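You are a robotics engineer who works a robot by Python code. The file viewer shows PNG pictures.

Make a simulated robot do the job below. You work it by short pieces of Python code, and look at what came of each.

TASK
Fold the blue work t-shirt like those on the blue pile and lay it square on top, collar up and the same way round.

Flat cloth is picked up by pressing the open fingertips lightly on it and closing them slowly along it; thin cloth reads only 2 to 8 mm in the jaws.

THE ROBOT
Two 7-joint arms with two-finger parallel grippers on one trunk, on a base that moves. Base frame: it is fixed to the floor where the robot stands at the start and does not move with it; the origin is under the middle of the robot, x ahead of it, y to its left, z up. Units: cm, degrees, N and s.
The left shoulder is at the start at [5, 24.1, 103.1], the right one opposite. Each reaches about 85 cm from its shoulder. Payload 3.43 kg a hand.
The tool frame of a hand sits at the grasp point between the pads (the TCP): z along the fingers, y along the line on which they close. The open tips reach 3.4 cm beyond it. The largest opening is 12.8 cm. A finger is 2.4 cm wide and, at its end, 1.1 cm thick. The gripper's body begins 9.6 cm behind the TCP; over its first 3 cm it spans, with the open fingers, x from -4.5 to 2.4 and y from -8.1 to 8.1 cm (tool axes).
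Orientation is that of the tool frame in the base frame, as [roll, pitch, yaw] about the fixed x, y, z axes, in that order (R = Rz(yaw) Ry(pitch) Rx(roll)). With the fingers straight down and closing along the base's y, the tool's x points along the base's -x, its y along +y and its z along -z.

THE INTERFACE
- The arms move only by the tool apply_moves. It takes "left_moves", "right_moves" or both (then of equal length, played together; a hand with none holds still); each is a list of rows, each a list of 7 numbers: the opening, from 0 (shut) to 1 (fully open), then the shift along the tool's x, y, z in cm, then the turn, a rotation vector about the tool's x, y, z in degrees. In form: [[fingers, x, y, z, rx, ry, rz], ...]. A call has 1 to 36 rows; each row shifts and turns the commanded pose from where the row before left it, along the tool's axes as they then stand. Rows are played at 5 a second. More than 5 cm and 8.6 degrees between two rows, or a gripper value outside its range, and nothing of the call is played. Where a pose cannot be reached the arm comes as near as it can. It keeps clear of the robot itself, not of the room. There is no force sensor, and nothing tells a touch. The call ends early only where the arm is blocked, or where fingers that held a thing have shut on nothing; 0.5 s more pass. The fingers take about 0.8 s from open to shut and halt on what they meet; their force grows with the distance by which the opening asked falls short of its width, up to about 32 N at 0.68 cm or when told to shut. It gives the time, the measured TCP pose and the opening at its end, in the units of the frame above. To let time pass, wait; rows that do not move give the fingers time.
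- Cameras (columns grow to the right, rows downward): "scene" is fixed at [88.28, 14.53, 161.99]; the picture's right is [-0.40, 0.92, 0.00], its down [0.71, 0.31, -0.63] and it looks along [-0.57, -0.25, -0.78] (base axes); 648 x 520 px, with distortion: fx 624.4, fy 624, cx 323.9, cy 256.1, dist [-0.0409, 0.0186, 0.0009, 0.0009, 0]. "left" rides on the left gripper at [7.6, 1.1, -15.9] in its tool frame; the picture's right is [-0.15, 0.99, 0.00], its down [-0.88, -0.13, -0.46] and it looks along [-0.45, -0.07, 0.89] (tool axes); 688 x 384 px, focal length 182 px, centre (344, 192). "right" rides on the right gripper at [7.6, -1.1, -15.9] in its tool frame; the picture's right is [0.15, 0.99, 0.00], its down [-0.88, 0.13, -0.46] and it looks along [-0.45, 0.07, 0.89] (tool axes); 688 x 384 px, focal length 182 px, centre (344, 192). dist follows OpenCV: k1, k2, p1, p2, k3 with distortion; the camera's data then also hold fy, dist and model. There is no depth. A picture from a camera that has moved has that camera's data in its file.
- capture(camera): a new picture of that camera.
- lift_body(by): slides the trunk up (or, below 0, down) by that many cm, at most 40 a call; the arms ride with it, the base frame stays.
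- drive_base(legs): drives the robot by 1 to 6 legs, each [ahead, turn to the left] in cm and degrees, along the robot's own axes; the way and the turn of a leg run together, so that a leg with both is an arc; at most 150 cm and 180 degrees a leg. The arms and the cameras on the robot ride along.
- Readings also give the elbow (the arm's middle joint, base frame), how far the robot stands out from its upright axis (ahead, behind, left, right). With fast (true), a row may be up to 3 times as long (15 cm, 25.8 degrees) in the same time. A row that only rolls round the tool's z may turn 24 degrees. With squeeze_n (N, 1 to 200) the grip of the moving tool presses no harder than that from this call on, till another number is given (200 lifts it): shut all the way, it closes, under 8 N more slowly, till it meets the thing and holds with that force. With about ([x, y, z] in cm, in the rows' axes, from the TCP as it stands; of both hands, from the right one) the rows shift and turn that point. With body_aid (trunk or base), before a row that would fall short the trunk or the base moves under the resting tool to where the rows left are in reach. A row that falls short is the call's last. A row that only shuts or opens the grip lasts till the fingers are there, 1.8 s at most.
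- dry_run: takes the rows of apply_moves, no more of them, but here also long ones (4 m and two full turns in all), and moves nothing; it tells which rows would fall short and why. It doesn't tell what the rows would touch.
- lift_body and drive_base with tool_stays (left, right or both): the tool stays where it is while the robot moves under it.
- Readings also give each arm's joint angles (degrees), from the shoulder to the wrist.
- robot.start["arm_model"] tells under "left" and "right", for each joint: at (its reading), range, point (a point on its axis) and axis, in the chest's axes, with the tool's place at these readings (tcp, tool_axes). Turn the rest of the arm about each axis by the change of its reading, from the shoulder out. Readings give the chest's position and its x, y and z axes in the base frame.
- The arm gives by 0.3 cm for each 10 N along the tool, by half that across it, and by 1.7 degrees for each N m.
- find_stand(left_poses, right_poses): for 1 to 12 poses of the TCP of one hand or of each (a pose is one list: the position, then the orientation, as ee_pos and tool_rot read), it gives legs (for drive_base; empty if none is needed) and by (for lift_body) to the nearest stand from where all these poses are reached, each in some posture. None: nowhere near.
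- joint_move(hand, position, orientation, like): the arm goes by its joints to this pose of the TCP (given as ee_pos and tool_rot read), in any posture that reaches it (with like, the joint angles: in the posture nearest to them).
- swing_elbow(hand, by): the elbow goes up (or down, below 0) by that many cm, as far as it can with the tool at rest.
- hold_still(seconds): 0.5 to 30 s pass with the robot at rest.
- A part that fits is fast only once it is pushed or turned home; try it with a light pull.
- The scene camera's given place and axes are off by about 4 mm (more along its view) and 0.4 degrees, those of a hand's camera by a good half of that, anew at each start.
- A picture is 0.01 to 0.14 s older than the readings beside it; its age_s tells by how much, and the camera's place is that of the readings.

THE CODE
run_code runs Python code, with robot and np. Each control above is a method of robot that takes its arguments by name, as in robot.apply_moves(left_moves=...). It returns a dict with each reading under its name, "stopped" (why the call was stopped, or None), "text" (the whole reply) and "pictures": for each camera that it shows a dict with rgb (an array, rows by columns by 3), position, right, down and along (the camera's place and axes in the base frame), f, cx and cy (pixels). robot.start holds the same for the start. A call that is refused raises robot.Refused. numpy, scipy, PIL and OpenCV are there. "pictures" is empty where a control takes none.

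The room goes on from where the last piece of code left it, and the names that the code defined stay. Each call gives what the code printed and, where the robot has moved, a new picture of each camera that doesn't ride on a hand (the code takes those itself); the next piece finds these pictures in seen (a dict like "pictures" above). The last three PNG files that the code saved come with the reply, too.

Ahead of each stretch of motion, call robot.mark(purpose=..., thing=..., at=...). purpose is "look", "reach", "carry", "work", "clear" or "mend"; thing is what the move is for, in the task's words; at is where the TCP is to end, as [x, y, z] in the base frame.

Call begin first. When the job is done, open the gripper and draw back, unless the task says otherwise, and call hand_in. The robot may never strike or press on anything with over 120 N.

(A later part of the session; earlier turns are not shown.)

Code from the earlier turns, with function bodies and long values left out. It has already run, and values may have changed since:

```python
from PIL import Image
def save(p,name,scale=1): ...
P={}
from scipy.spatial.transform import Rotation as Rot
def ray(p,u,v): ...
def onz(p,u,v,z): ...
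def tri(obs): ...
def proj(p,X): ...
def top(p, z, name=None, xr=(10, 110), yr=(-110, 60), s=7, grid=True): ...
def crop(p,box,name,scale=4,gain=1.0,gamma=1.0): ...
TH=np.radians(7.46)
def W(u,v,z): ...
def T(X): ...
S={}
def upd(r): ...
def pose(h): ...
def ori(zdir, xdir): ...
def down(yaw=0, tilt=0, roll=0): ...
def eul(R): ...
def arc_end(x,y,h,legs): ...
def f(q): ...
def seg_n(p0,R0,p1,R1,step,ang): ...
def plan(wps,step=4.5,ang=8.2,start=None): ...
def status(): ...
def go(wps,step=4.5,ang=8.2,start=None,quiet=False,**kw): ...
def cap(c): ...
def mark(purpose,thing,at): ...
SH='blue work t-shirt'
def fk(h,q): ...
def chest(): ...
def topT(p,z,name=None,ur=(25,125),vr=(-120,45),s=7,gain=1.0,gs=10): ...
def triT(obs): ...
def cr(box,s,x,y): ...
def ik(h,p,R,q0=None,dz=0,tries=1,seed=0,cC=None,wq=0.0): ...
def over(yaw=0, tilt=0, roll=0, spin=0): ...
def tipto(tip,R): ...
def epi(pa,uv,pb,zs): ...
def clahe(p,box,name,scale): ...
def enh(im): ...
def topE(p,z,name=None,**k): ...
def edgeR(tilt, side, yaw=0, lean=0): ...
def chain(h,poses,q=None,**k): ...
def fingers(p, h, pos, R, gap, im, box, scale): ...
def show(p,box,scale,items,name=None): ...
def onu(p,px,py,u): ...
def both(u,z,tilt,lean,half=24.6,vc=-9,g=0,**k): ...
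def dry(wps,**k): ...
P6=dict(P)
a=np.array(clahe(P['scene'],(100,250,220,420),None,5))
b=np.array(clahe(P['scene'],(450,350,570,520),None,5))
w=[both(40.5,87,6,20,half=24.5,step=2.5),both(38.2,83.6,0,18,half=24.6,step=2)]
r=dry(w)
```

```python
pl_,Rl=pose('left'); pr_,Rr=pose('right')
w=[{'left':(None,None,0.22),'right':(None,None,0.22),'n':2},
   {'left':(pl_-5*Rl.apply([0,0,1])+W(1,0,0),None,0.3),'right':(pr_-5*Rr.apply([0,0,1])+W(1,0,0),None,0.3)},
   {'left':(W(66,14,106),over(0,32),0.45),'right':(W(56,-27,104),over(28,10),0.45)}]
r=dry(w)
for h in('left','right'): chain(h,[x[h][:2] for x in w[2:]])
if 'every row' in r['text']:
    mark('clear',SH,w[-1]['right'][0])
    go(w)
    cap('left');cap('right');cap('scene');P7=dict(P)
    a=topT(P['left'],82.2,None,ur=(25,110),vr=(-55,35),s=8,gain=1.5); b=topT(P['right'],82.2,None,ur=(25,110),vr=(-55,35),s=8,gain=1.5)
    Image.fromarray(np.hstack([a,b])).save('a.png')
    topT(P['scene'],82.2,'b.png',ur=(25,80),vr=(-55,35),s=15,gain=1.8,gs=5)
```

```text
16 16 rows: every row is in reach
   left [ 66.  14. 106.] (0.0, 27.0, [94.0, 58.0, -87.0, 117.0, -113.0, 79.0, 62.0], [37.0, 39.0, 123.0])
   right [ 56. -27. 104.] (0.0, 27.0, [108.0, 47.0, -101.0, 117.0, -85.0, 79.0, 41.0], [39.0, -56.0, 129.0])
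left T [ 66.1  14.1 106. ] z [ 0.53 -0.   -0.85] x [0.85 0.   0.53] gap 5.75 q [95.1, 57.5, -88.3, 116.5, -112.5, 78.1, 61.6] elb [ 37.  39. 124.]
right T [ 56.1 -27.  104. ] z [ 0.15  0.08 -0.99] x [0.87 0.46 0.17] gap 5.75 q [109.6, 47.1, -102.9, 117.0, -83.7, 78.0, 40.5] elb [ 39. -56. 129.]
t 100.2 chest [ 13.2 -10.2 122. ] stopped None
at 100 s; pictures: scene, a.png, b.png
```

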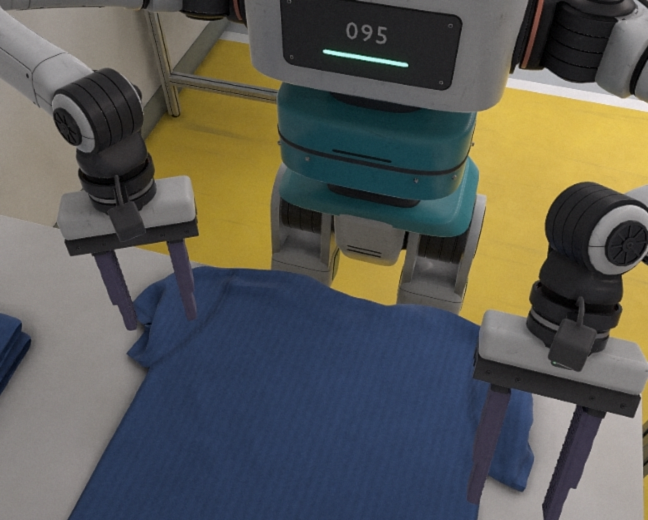

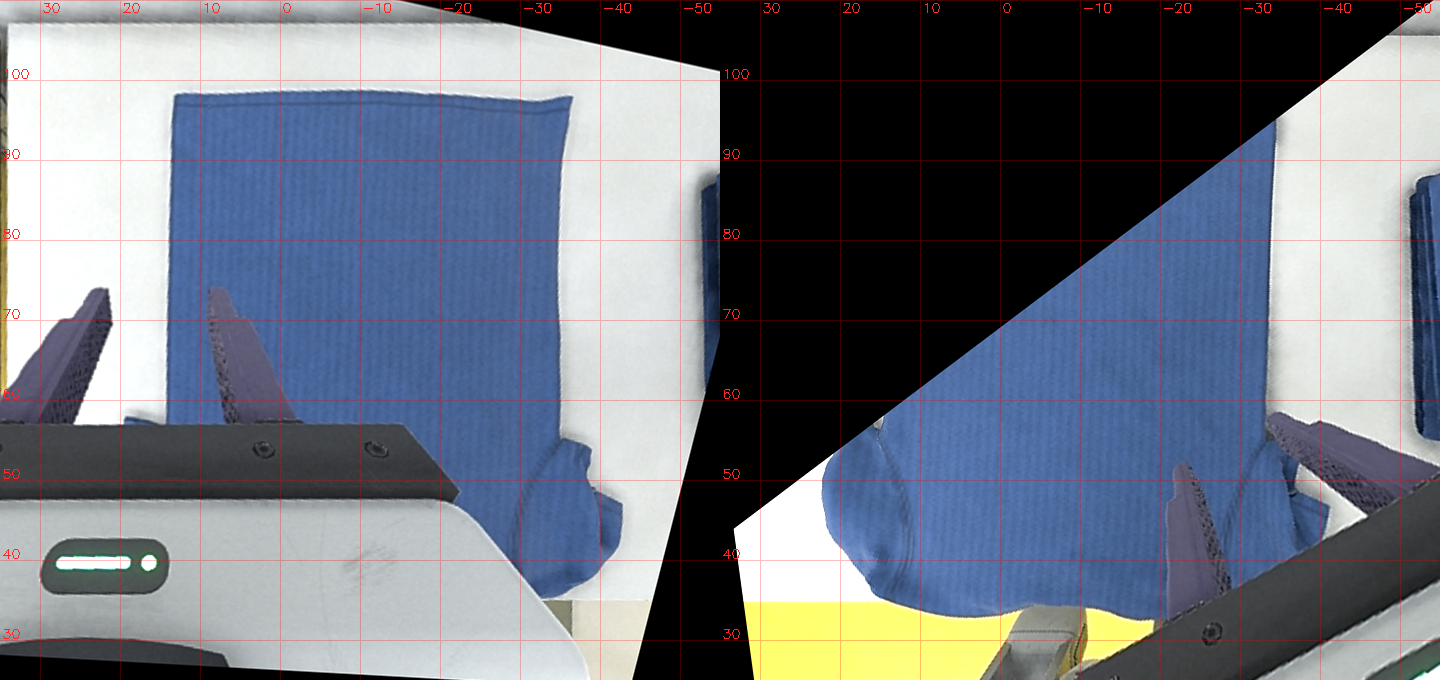

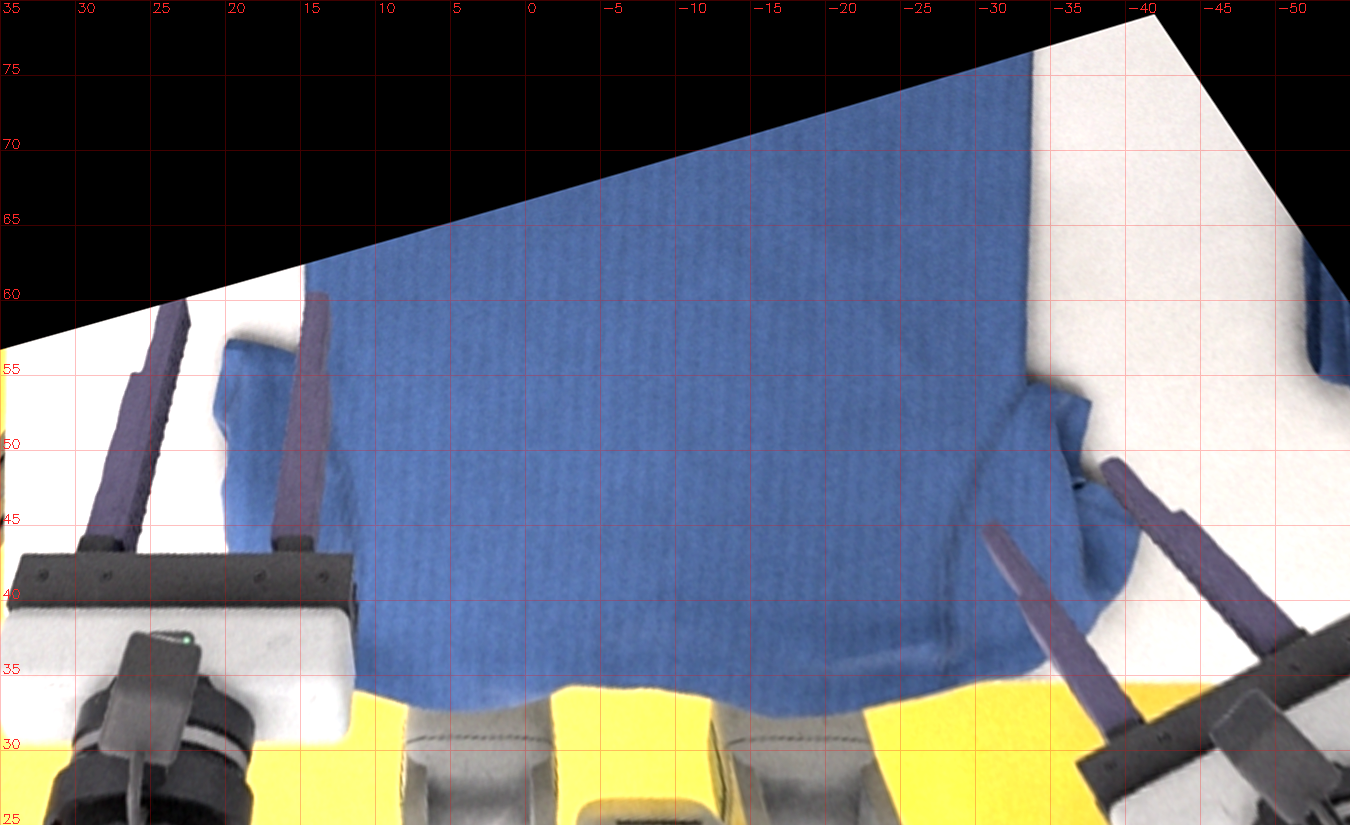

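```python
def stand(u,v,hd,z):
    return (W(u,v,z),Rot.from_euler('z',hd+np.degrees(TH),degrees=True).as_matrix())
for hd in(-28,-34):
  for zt in(122,116):
    cC=stand(13.2,-10.2,hd,zt); print(hd,zt)
    Rf=over(-14,48); Rf2=over(0,45)
    chain('left',[(tipto(W(93.5,-33,82.6),Rf),Rf),(tipto(W(93.5,-24,90),Rf),Rf),(tipto(W(93.5,-17,84),Rf2),Rf2)],cC=cC)
    Rn=over(0,0)
    chain('right',[(tipto(W(44,-40,81.8),Rn),Rn),(tipto(W(44,-22,98),Rn),Rn),(tipto(W(44,-5,84),Rn),Rn)],cC=cC)
a=np.array(clahe(P7['scene'],(100,250,220,400),None,6)); b=np.array(clahe(P6['scene'],(450,330,570,480),None,6))
crop(P7['left'],(440,120,560,300),'b.png',5,1.6)
Image.fromarray(a).save('a.png')
```

```text
-28 122
   left [ 91. -32.  85.] (0.85, 6.0, [70.0, -7.0, -103.0, 8.0, -125.0, 32.0, 59.0], [52.0, -10.0, 111.0])
   left [ 91. -23.  92.] (0.0, 27.0, [82.0, 25.0, -104.0, 60.0, -137.0, 48.0, 76.0], [59.0, 5.0, 117.0])
   left [ 91. -17.  86.] (0.0, 25.0, [77.0, 26.0, -105.0, 57.0, -139.0, 53.0, 88.0], [59.0, 6.0, 115.0])
   right [ 44. -40.  85.] (0.0, 38.0, [85.0, 31.0, -109.0, 105.0, -100.0, 71.0, 48.0], [24.0, -60.0, 119.0])
   right [ 44. -22. 101.] (0.0, 29.0, [103.0, 6.0, -97.0, 107.0, -78.0, 82.0, 71.0], [32.0, -49.0, 129.0])
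   right [44. -5. 87.] (0.01, 0.0, [72.0, -23.0, -98.0, 82.0, -106.0, 87.0, 78.0], [36.0, -34.0, 113.0])
-28 116
   left [ 91. -32.  85.] (0.01, 25.0, [78.0, 2.0, -102.0, 27.0, -129.0, 42.0, 65.0], [55.0, -6.0, 109.0])
   left [ 91. -23.  92.] (0.0, 31.0, [88.0, 28.0, -102.0, 65.0, -133.0, 53.0, 72.0], [60.0, 7.0, 114.0])
   left [ 91. -17.  86.] (0.0, 29.0, [83.0, 29.0, -104.0, 64.0, -135.0, 59.0, 84.0], [60.0, 8.0, 112.0])
   right [ 44. -40.  85.] (0.0, 36.0, [93.0, 33.0, -107.0, 108.0, -93.0, 75.0, 48.0], [23.0, -60.0, 117.0])
   right [ 44. -22. 101.] (0.0, 30.0, [112.0, 7.0, -94.0, 104.0, -69.0, 84.0, 68.0], [31.0, -49.0, 128.0])
   right [44. -5. 87.] (0.07, 0.0, [78.0, -23.0, -91.0, 85.0, -102.0, 93.0, 80.0], [37.0, -34.0, 110.0])
-34 122
   left [ 91. -32.  85.] (0.0, 27.0, [73.0, 11.0, -104.0, 33.0, -137.0, 40.0, 76.0], [57.0, -6.0, 112.0])
   left [ 91. -23.  92.] (0.0, 23.0, [82.0, 36.0, -103.0, 70.0, -141.0, 51.0, 80.0], [62.0, 6.0, 118.0])
   left [ 91. -17.  86.] (0.0, 22.0, [77.0, 37.0, -104.0, 66.0, -142.0, 56.0, 92.0], [61.0, 7.0, 115.0])
   right [ 44. -40.  85.] (0.0, 39.0, [85.0, 23.0, -108.0, 99.0, -98.0, 71.0, 43.0], [22.0, -58.0, 119.0])
   right [ 44. -22. 101.] (0.0, 23.0, [103.0, 0.0, -96.0, 101.0, -78.0, 82.0, 66.0], [30.0, -48.0, 129.0])
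   right [44. -5. 87.] (1.86, 0.0, [58.0, -23.0, -90.0, 83.0, -121.0, 96.0, 70.0], [31.0, -35.0, 107.0])
-34 116
   left [ 91. -32.  85.] (0.0, 27.0, [79.0, 17.0, -101.0, 46.0, -137.0, 48.0, 75.0], [59.0, -4.0, 110.0])
   left [ 91. -23.  92.] (0.0, 28.0, [87.0, 39.0, -100.0, 74.0, -136.0, 56.0, 75.0], [62.0, 8.0, 114.0])
   left [ 91. -17.  86.] (0.0, 25.0, [82.0, 40.0, -102.0, 73.0, -139.0, 62.0, 87.0], [62.0, 9.0, 112.0])
   right [ 44. -40.  85.] (0.0, 40.0, [93.0, 25.0, -106.0, 102.0, -91.0, 75.0, 43.0], [22.0, -58.0, 117.0])
   right [ 44. -22. 101.] (0.0, 24.0, [112.0, 1.0, -93.0, 99.0, -69.0, 84.0, 63.0], [29.0, -48.0, 128.0])
   right [44. -5. 87.] (2.33, 0.0, [74.0, -23.0, -90.0, 87.0, -105.0, 92.0, 76.0], [34.0, -36.0, 109.0])
at 100 s; pictures: b.png, a.png
```

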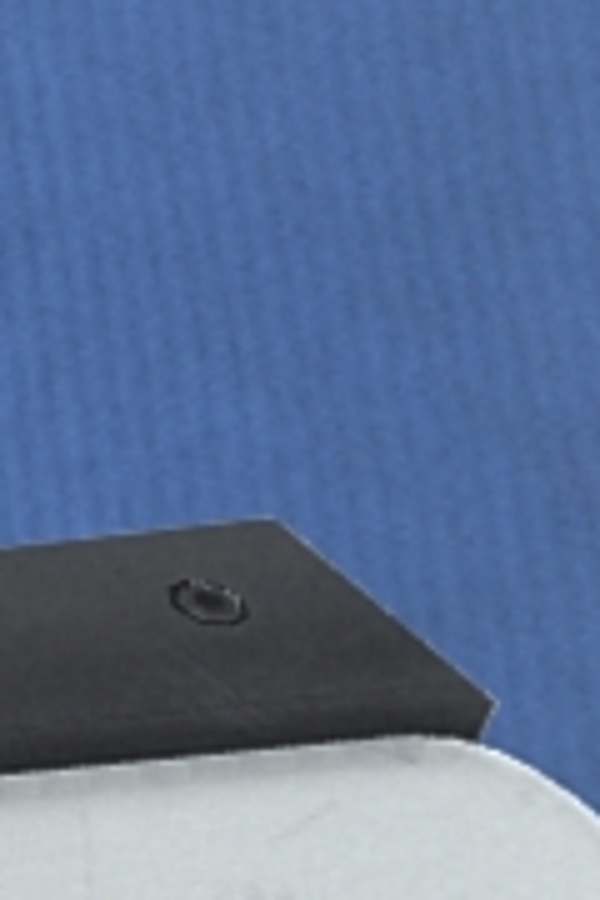

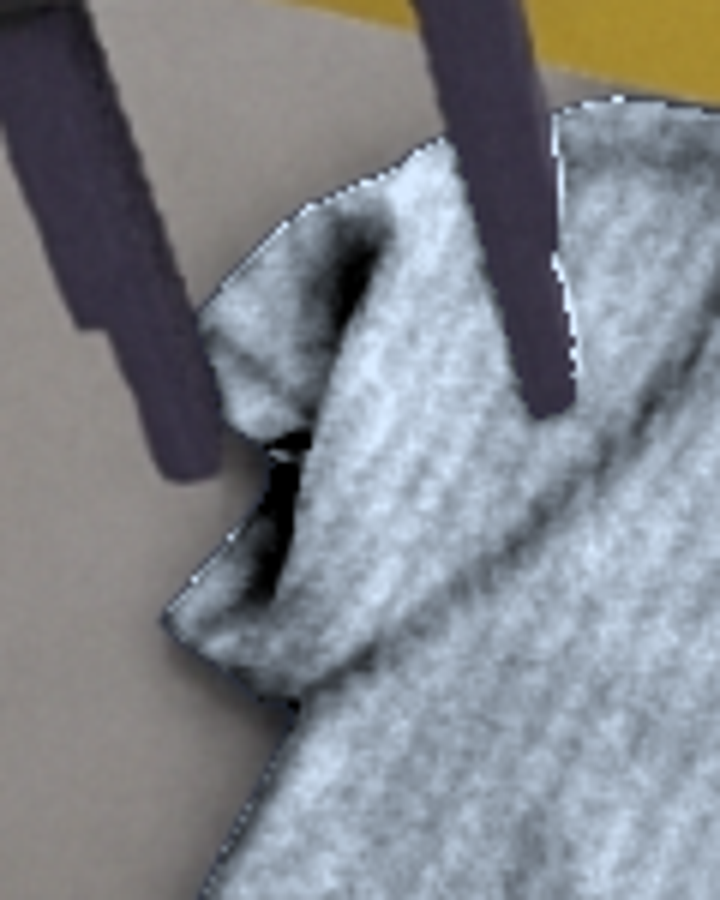

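```python
mark('reach',SH,W(44,-40,86))
upd(robot.drive_base(legs=[[0,-24]]))
upd(robot.lift_body(by=-7))
status(); print(S['robot x, y, heading'])
Rf=over(-18,50); Rn=over(10,0)
w=[{'left':(tipto(W(89,-31,90),Rf),Rf,0.4),'right':(tipto(W(44,-40,91),Rn),Rn,0.4)}]
r=dry(w)
if 'every row' in r['text']:
    go(w)
    cap('left');cap('right');cap('scene');P8=dict(P)
    a=topT(P['left'],82.4,None,ur=(80,105),vr=(-45,-20),s=28,gain=1.5,gs=5); b=topT(P['right'],82.4,None,ur=(32,57),vr=(-50,-25),s=28,gain=1.8,gs=5)
    Image.fromarray(np.hstack([a,b])).save('a.png')
    clahe(P['right'],(200,0,490,240),'b.png',4.5)
```

```text
left T [ 71.4 -10.   99. ] z [ 0.48 -0.22 -0.85] x [ 0.77 -0.35  0.53] gap 5.75 q [95.1, 57.6, -88.3, 116.6, -112.5, 78.0, 61.4] elb [ 55.  25. 117.]
right T [ 45.2 -43.2  97. ] z [ 0.17  0.01 -0.99] x [0.98 0.05 0.17] gap 5.75 q [109.3, 47.2, -102.6, 117.3, -84.0, 78.1, 41.1] elb [ 18. -63. 122.]
t 103.3 chest [ 13.2 -10.2 115.1] stopped None
[14.37, -8.36, -17.1]
6 6 rows: every row is in reach
left T [ 86.5 -30.1  92.1] z [ 0.73 -0.23 -0.64] x [ 0.61 -0.2   0.77] gap 5.13 q [83.6, 16.1, -93.4, 62.6, -140.0, 57.9, 70.8] elb [ 58.   3. 111.]
right T [ 44.  -40.   94.3] z [ 0. -0. -1.] x [0.98 0.18 0.  ] gap 5.13 q [106.6, 38.6, -103.5, 113.4, -79.4, 82.3, 37.7] elb [ 23. -61. 122.]
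t 105.2 chest [ 13.3 -10.2 114.8] stopped None
at 105 s; pictures: scene, a.png, b.png
```

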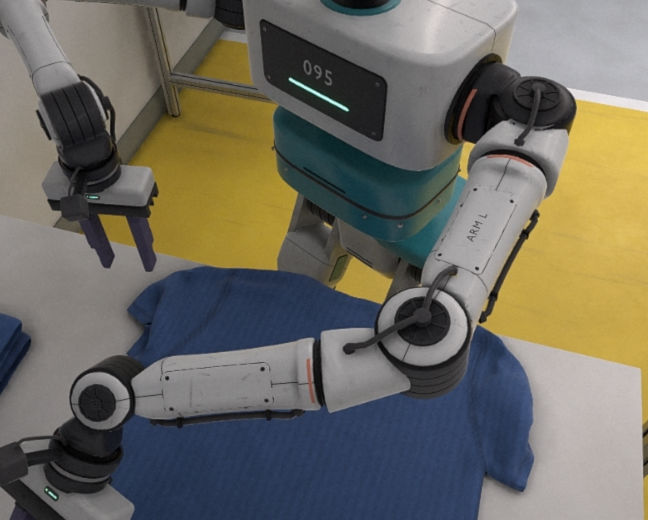

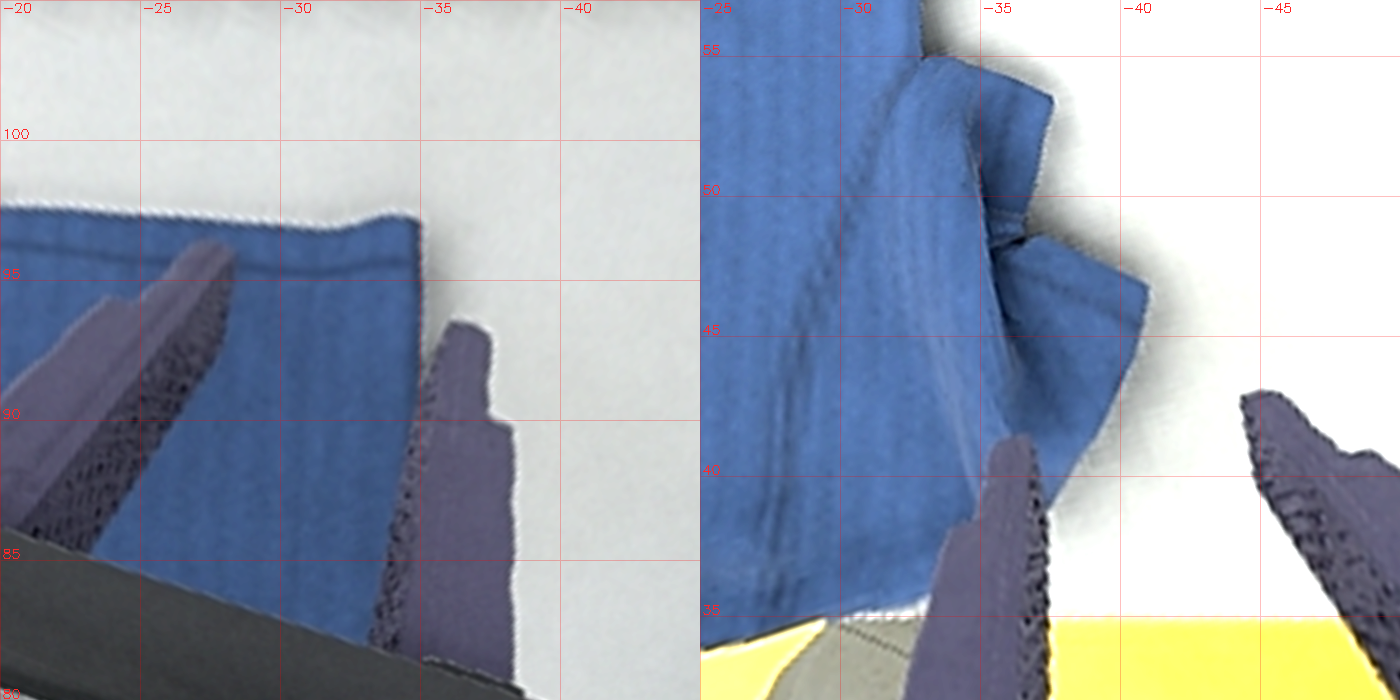

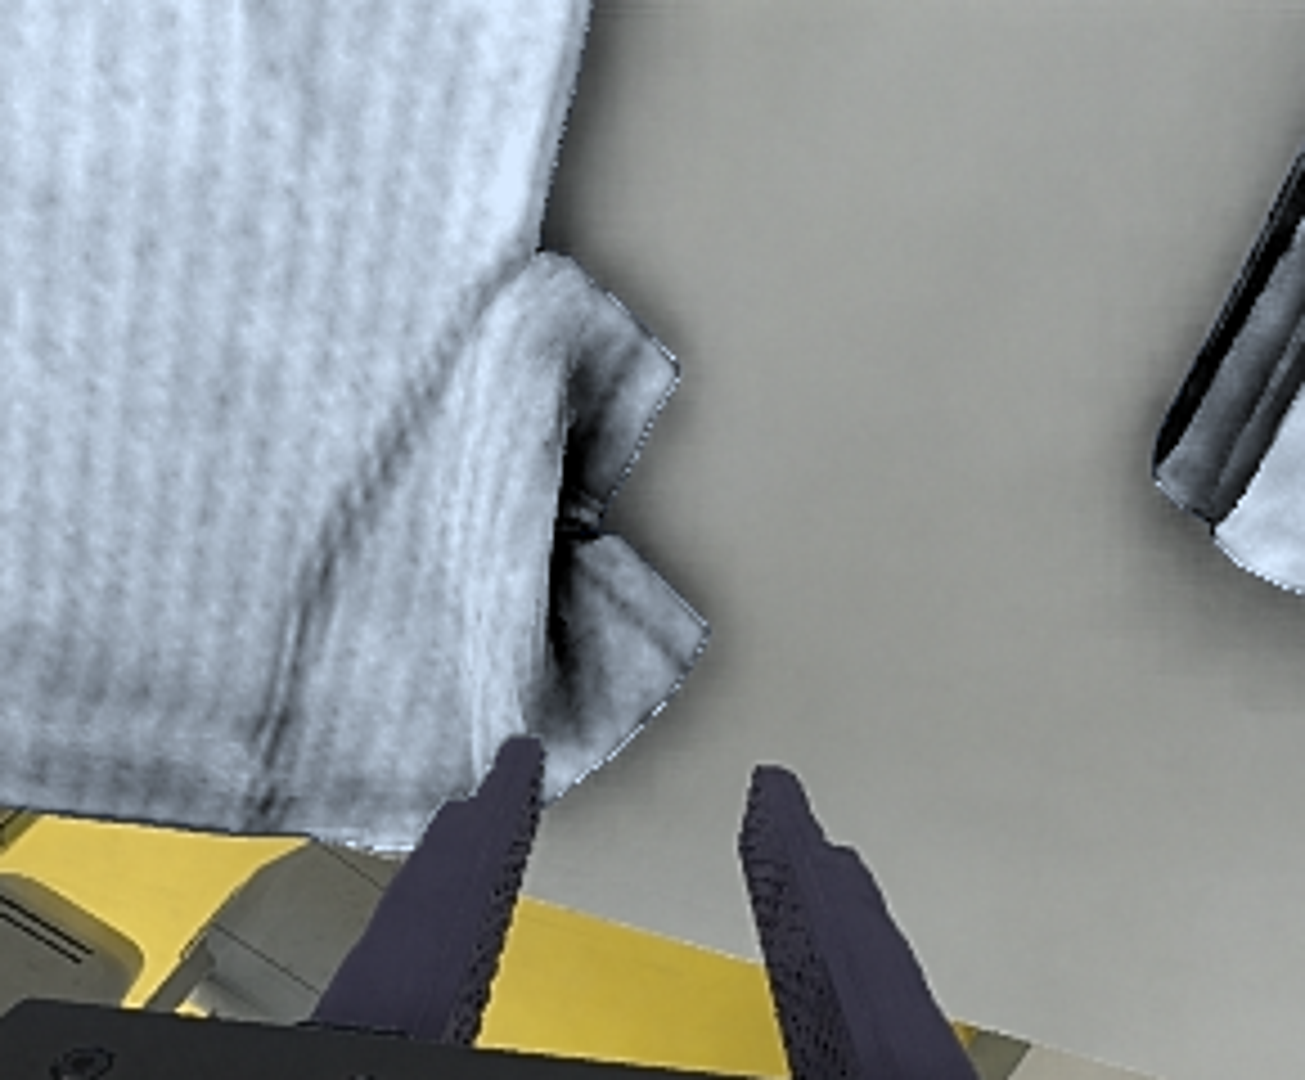

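```python
Rf=over(-14,50); Rn=over(-18,0)
def ctr(inner,R,gap,sgn):
    # TCP for which the inner pad's tip is at 'inner'; sgn=+1 if the inner side is +v
    y=R.apply([0,1,0]); y=y*np.sign(T(y)[1])*sgn
    return tipto(np.array(inner)-y*gap/2,R)
inF=W(92.5,-31.3,82.45); inN=W(45.2,-37.6,81.55)
gF=ctr(inF,Rf,5.1,1); gN=ctr(inN,Rn,4.6,1)
w=[{'left':(gF+[0,0,2.5],Rf,0.4),'right':(gN+[0,0,3],Rn,0.36)},{'left':(gF,Rf,0.4),'right':(gN,Rn,0.36),'step':0.9}]
r=dry(w)
if 'every row' in r['text']:
    mark('reach',SH,gN)
    go(w)
    print('dev',T(pose('left')[0]-gF).round(2),T(pose('right')[0]-gN).round(2), np.degrees((Rf.inv()*pose('left')[1]).as_rotvec()).round(1),np.degrees((Rn.inv()*pose('right')[1]).as_rotvec()).round(1))
    cap('left');cap('right')
    def pair(name='a.png',box=(250,70,440,240),sc=4.5):
        Image.fromarray(np.hstack([show(P['left'],box,sc,[]),show(P['right'],box,sc,[])])).save(name)
    pair()
```

```text
8 8 rows: every row is in reach
left T [ 89.4 -33.2  85.3] z [ 0.75 -0.19 -0.64] x [ 0.62 -0.16  0.77] gap 5.17 q [76.0, -2.7, -93.7, 26.7, -139.9, 44.3, 65.4] elb [ 54.  -6. 107.]
right T [ 44.5 -39.8  85.6] z [ 0.  0. -1.] x [ 0.95 -0.31  0.  ] gap 4.52 q [97.7, 36.0, -110.5, 111.1, -89.7, 72.7, 67.2] elb [ 24. -60. 118.]
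t 107.1 chest [ 13.1 -10.2 115.1] stopped None
dev [ 0.03 -0.04  0.66] [0.01 0.03 0.66] [-0.1  0.3  0.5] [ 0.2  0.1 -0. ]
at 107 s; pictures: scene, a.png
```

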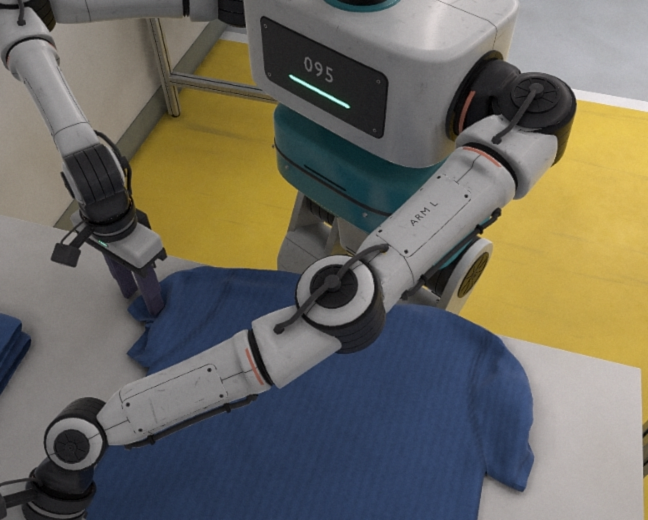

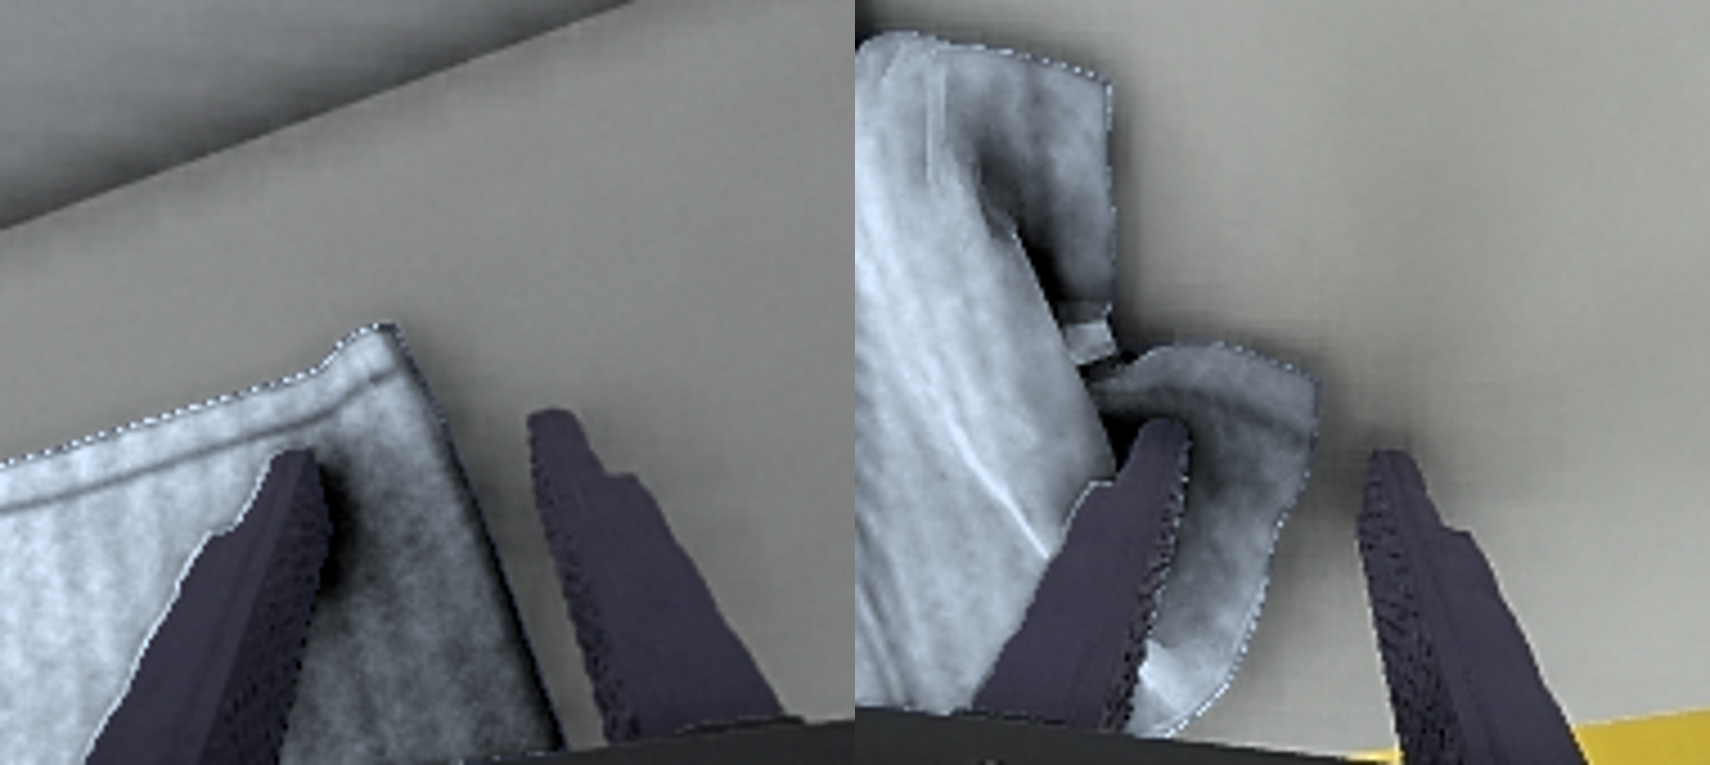

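```python
cF=ctr(inF,Rf,0.8,1)+[0,0,0.3]; cN=ctr(inN,Rn,0.8,1)+[0,0,0.3]
st={'left':(gF,Rf),'right':(gN,Rn)}
go([{'left':(cF,Rf,0),'right':(cN,Rn,0),'n':7},{'left':(None,None,0),'right':(None,None,0),'n':1}],start=st)
print('dev',T(pose('left')[0]-cF).round(2),T(pose('right')[0]-cN).round(2))
cap('left');cap('right'); pair()
```

```text
left T [ 89.8 -31.2  85.3] z [ 0.75 -0.19 -0.64] x [ 0.62 -0.16  0.77] gap 0.27 q [76.5, 3.5, -94.3, 35.9, -141.4, 46.4, 68.8] elb [ 55.  -3. 108.]
right T [ 45.1 -38.1  85.6] z [ 0.  0. -1.] x [ 0.95 -0.31  0.  ] gap 0.31 q [97.4, 32.8, -109.7, 110.2, -89.3, 73.1, 69.3] elb [ 26. -59. 118.]
t 108.9 chest [ 13.1 -10.2 115. ] stopped None
dev [-0.08 -0.18  0.38] [ 0.05 -0.07  0.39]
at 109 s; pictures: scene, a.png
```

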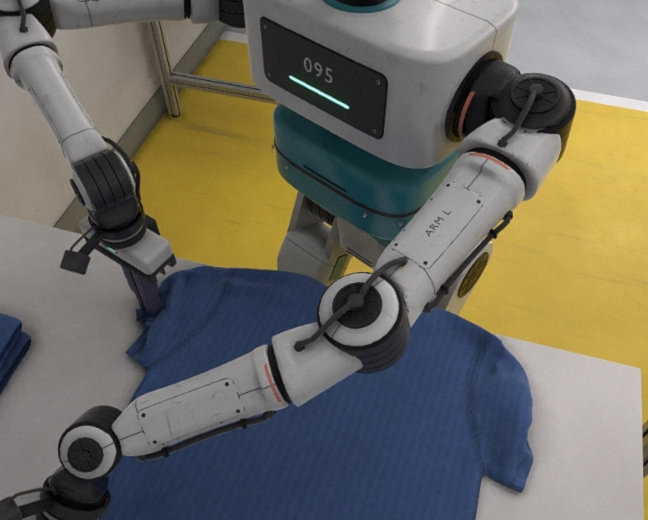

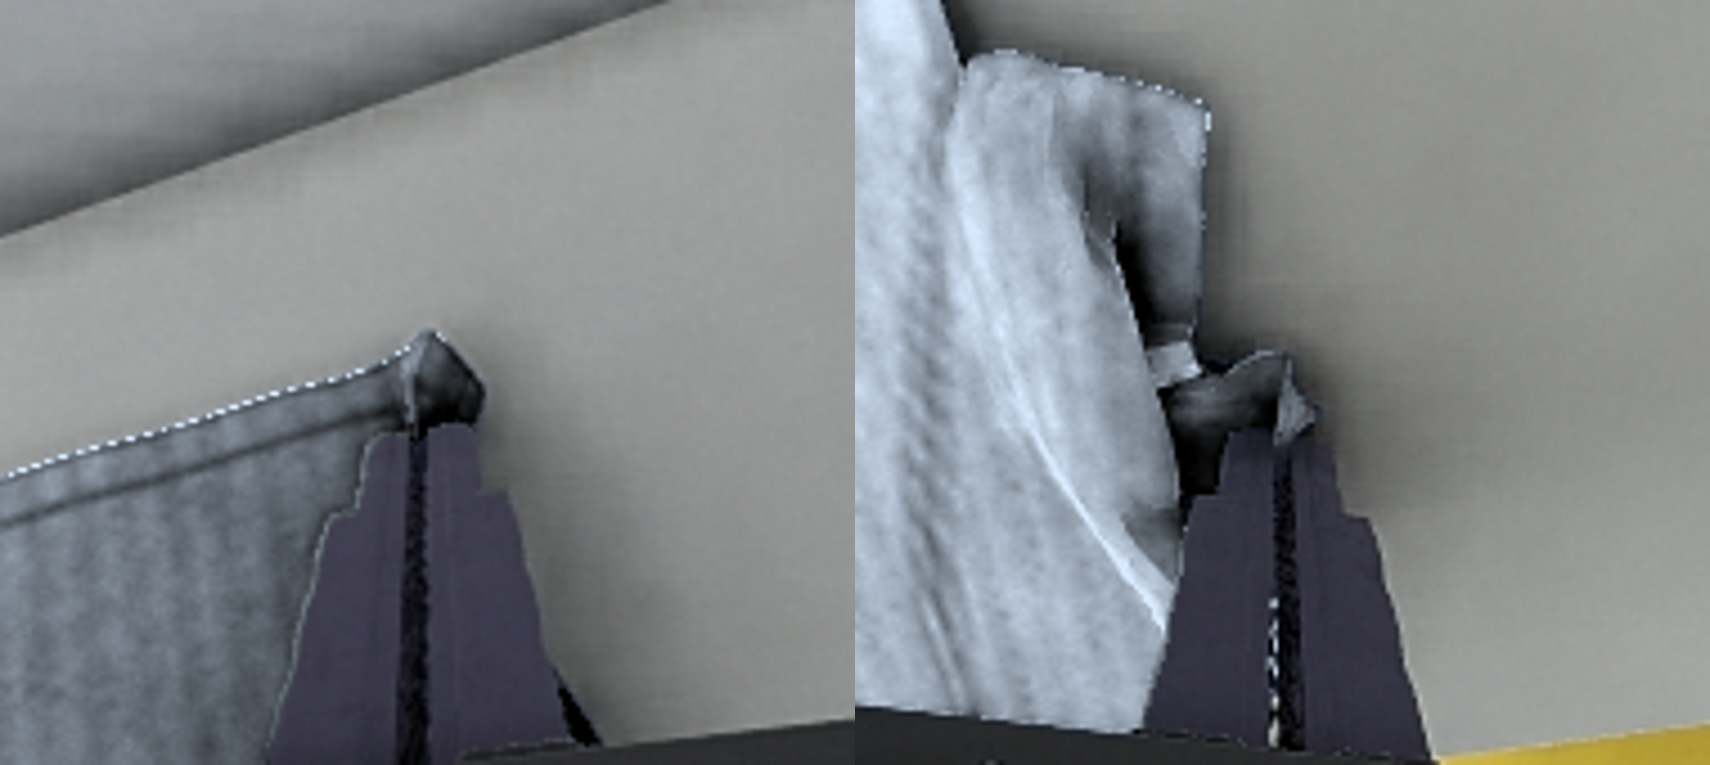

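```python
def foldpath(hf,hn,F0,F1,N0,N1,HF,HN,yawF,yawN,tiltF,tiltN,ss):
    out=[]
    for s in ss:
        c=(1-np.cos(np.pi*s))/2*0.5+s*0.5; hgt=np.sin(np.pi*s)
        f=np.array(F0)+(np.array(F1)-F0)*c+[0,0,HF*hgt]; n=np.array(N0)+(np.array(N1)-N0)*c+[0,0,HN*hgt]
        Rf_=over(yawF[0]+(yawF[1]-yawF[0])*s,tiltF[0]+(tiltF[1]-tiltF[0])*s); Rn_=over(yawN[0]+(yawN[1]-yawN[0])*s,tiltN[0]+(tiltN[1]-tiltN[0])*s)
        out.append({hf:(tipto(W(*f),Rf_),Rf_,0),hn:(tipto(W(*n),Rn_),Rn_,0)})
    return out
ss=np.arange(1,19)/18
fp=foldpath('left','right',(92.4,-31.6,82.8),(92.8,-17.4,84.2),(45.1,-38,82),(48.5,-5.7,83.8),6.3,13.5,(-14,6),(-18,45),(50,46),(0,16),ss)
st={'left':(cF,Rf),'right':(cN,Rn)}
r=dry(fp,start=st)
if 'every row' in r['text']:
    mark('work',SH,fp[-1]['right'][0])
    go(fp[:12],start=st)
    cap('left');cap('right')
    Image.fromarray(np.vstack([P['left']['rgb'],P['right']['rgb']])).resize((1032,1152),Image.BICUBIC).save('b.png')
```

```text
18 18 rows: every row is in reach
left T [ 90.3 -21.5  91.6] z [ 0.74 -0.01 -0.68] x [ 0.68 -0.01  0.74] gap 0.27 q [83.0, 19.6, -92.1, 59.3, -139.8, 66.0, 77.1] elb [ 58.   5. 111.]
right T [ 47.  -15.4  98.4] z [ 0.17  0.08 -0.98] x [0.9  0.4  0.19] gap 0.31 q [109.0, 2.5, -93.7, 106.6, -81.2, 75.7, 55.1] elb [ 35. -46. 125.]
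t 112.6 chest [ 13.3 -10.2 115.1] stopped None
at 113 s; pictures: scene, b.png
```

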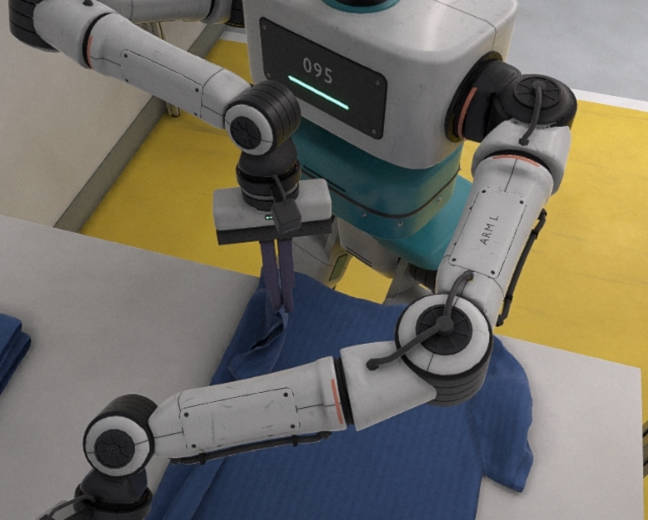

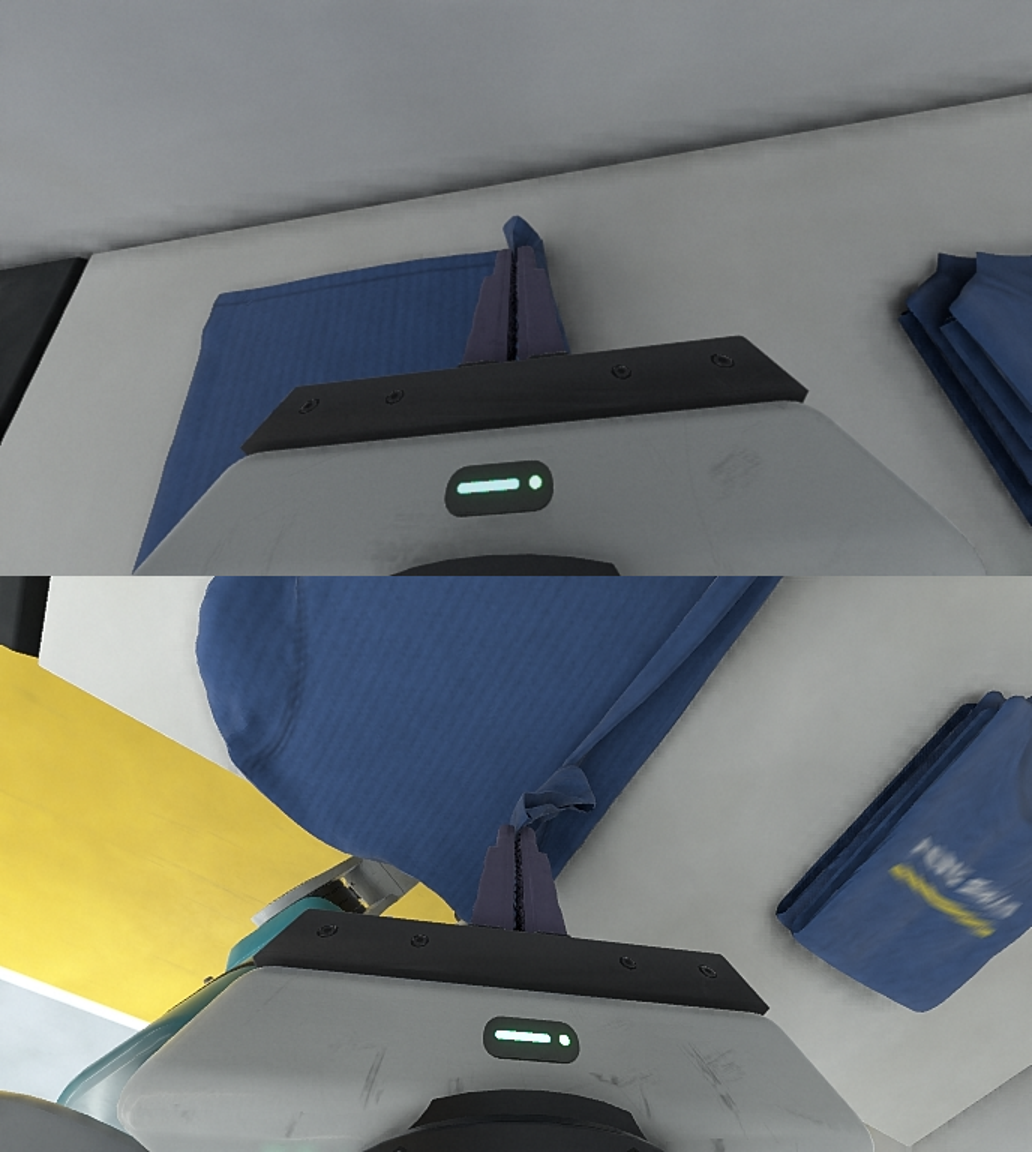

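```python
go(fp[12:])
cap('left');cap('right');cap('scene')
topT(P['scene'],83,'a.png',ur=(25,80),vr=(-45,25),s=17,gain=1.9,gs=5)
Image.fromarray(np.vstack([P['left']['rgb'],P['right']['rgb']])).resize((1032,1152),Image.BICUBIC).save('b.png')
a=topT(P['left'],83,None,ur=(75,105),vr=(-40,0),s=18,gain=1.7,gs=5); b=topT(P['right'],83,None,ur=(35,65),vr=(-40,0),s=18,gain=1.8,gs=5)
Image.fromarray(np.vstack([a,b])).save('c.png')
```

```text
left T [ 90.3 -17.6  86.6] z [ 0.71  0.08 -0.7 ] x [0.69 0.08 0.72] gap 0.27 q [78.6, 20.8, -92.7, 57.8, -142.0, 66.9, 83.4] elb [ 58.   6. 109.]
right T [47.8 -6.4 87. ] z [ 0.2   0.19 -0.96] x [0.68 0.68 0.27] gap 0.31 q [96.5, -11.6, -104.4, 98.5, -97.2, 61.7, 43.5] elb [ 38. -39. 118.]
t 114.7 chest [ 13.2 -10.2 115.1] stopped None
at 115 s; pictures: scene, a.png, b.png, c.png
```

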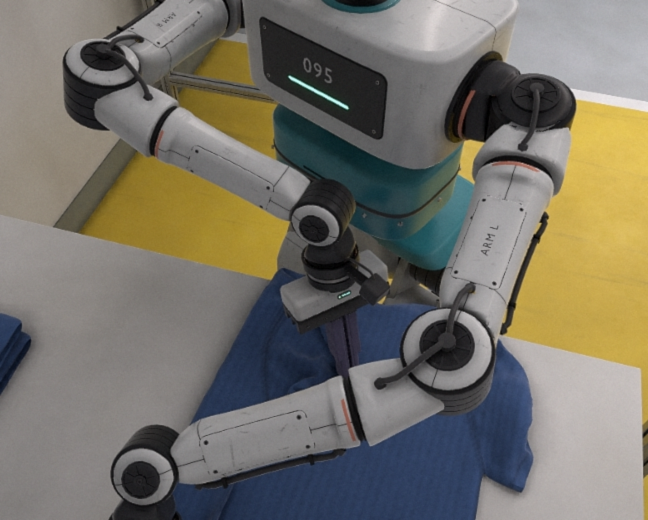

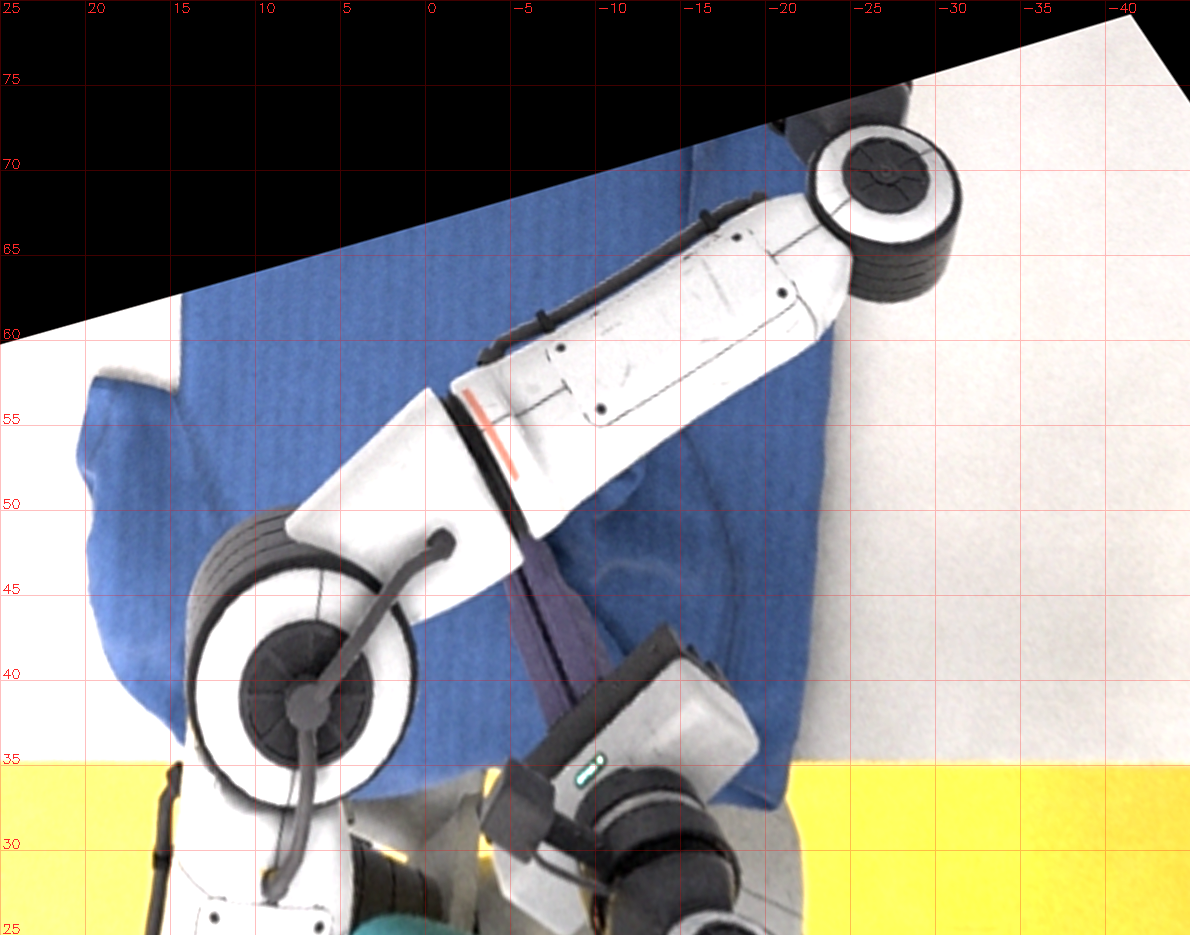

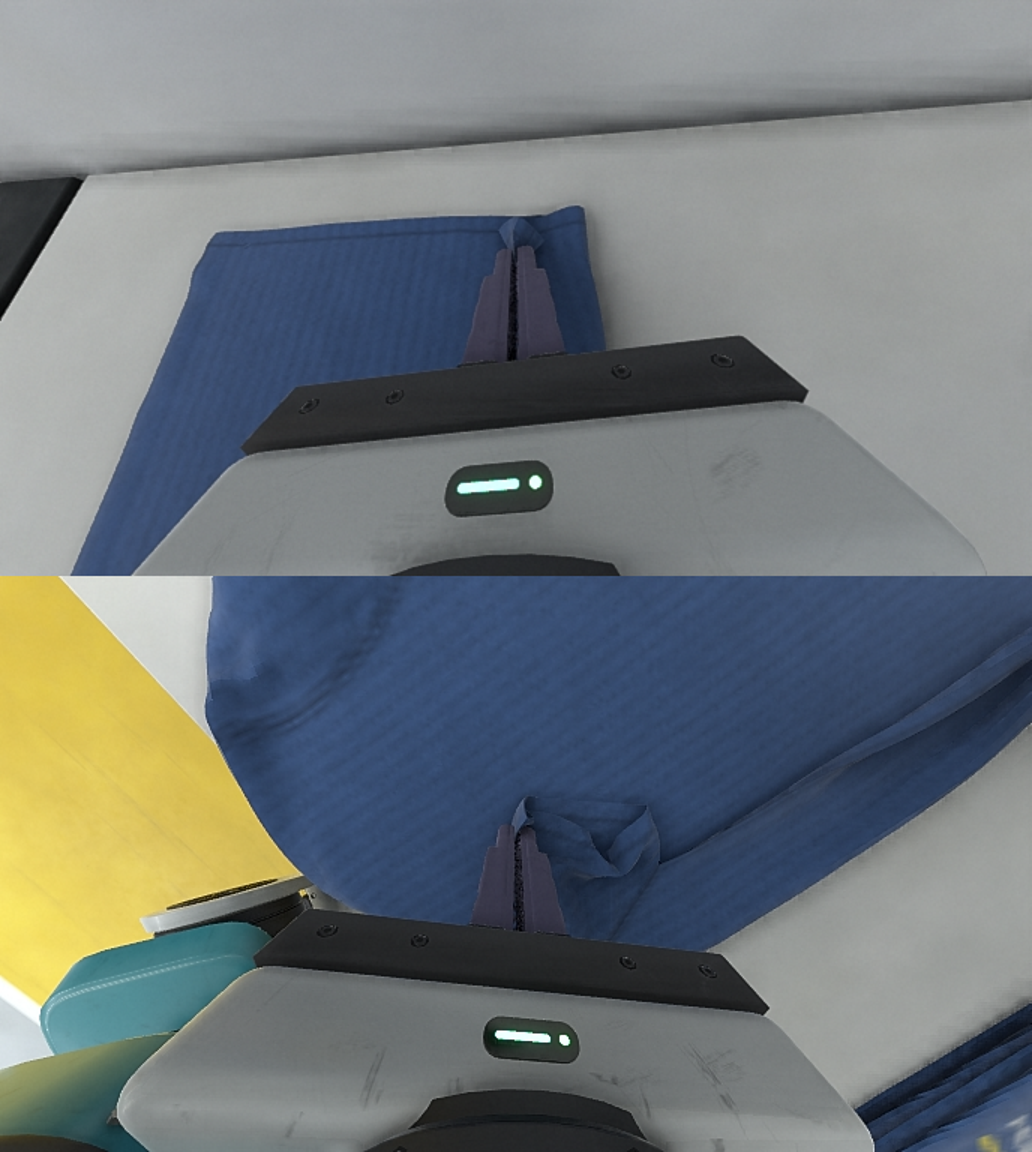

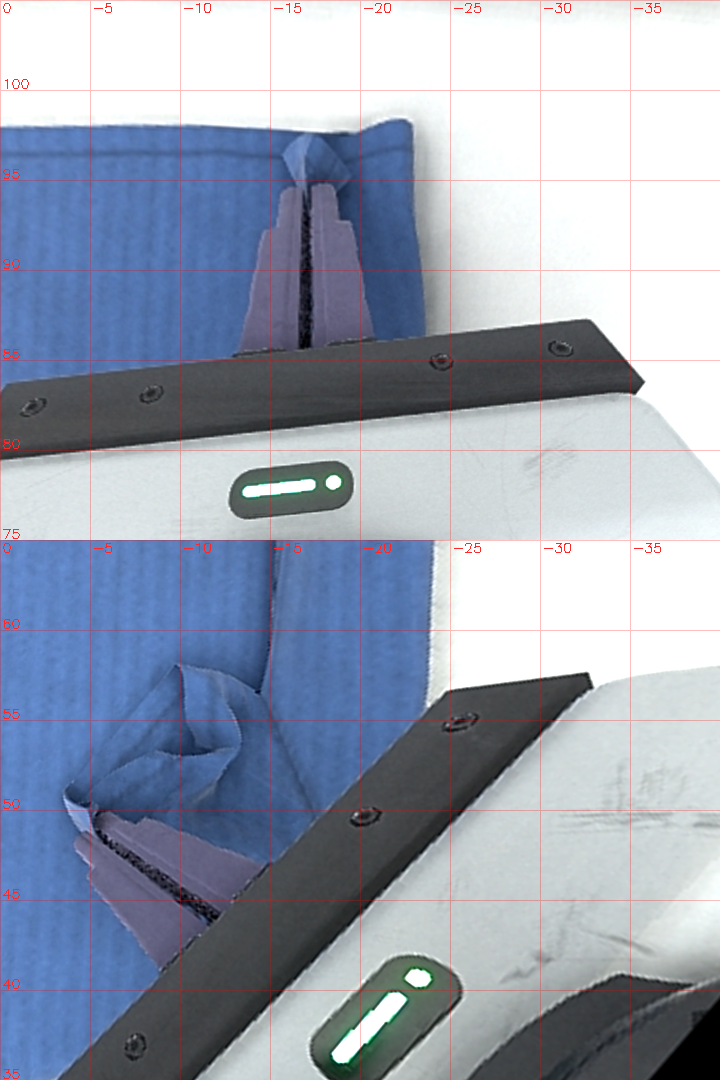

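```python
pL,RL=pose('left'); pR,RR=pose('right')
w=[{'right':(pR+W(-1.0,1.0,-0.3),None,0),'left':(pL+W(0,0,-0.3),None,0),'n':2},
   {'right':(pR+W(-2.2,2.3,0),None,0.3),'left':(pL+W(0,1.9,0),None,0.32),'n':3},
   {'right':(pR+W(-2.5,3.5,5),None,0.36),'left':(pL+W(-1,4,5),None,0.4),'step':2.5},
   {'right':(W(50,-32,101),over(5,25),0.4),'left':(W(76,-8,100),over(-20,28),0.4)},
   {'right':(W(70,-50,101),over(-30,42),0.4),'left':(W(58,-15,100),over(-48,5),0.4)}]
r=dry(w)
if 'every row' in r['text']:
    mark('clear',SH,w[-1]['right'][0])
    go(w)
    mark('reach',SH,W(46,19,86))
    upd(robot.drive_base(legs=[[0,48.5]])); status(); print(S['robot x, y, heading'])
    cap('left');cap('right');cap('scene');P9=dict(P)
    a=topT(P['left'],82.6,None,ur=(25,105),vr=(-35,30),s=11,gain=1.6,gs=5); b=topT(P['right'],82.6,None,ur=(25,105),vr=(-35,30),s=11,gain=1.7,gs=5)
    Image.fromarray(np.hstack([a,b])).save('a.png')
    topT(P['scene'],83,'b.png',ur=(25,80),vr=(-45,25),s=17,gain=1.9,gs=5)
```

```text
21 21 rows: every row is in reach
left T [ 58. -15. 100.] z [ 0.06 -0.06 -1.  ] x [ 0.67 -0.74  0.08] gap 5.13 q [97.1, 40.2, -82.6, 111.0, -84.2, 96.1, 48.2] elb [ 58.  16. 118.]
right T [ 70. -50. 101.] z [ 0.58 -0.33 -0.75] x [ 0.65 -0.37  0.67] gap 5.2 q [104.2, 22.3, -105.3, 79.5, -114.7, 64.8, 71.1] elb [ 30. -55. 122.]
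t 119.7 chest [ 13.3 -10.2 115.1] stopped None
left T [ 46.6  20.1 100. ] z [ 0.08  0.   -1.  ] x [1.   0.01 0.08] gap 5.13 q [97.0, 40.2, -82.5, 110.9, -84.2, 96.1, 48.2] elb [ 23.  41. 118.]
right T [ 80.7   5.9 101. ] z [ 0.63  0.21 -0.74] x [0.7  0.24 0.67] gap 5.2 q [104.2, 22.4, -105.2, 79.7, -114.9, 64.9, 71.1] elb [ 58. -28. 122.]
t 122.5 chest [ 13.3 -10.2 115.1] stopped None
[13.84, -8.6, 30.8]
at 123 s; pictures: scene, a.png, b.png
```

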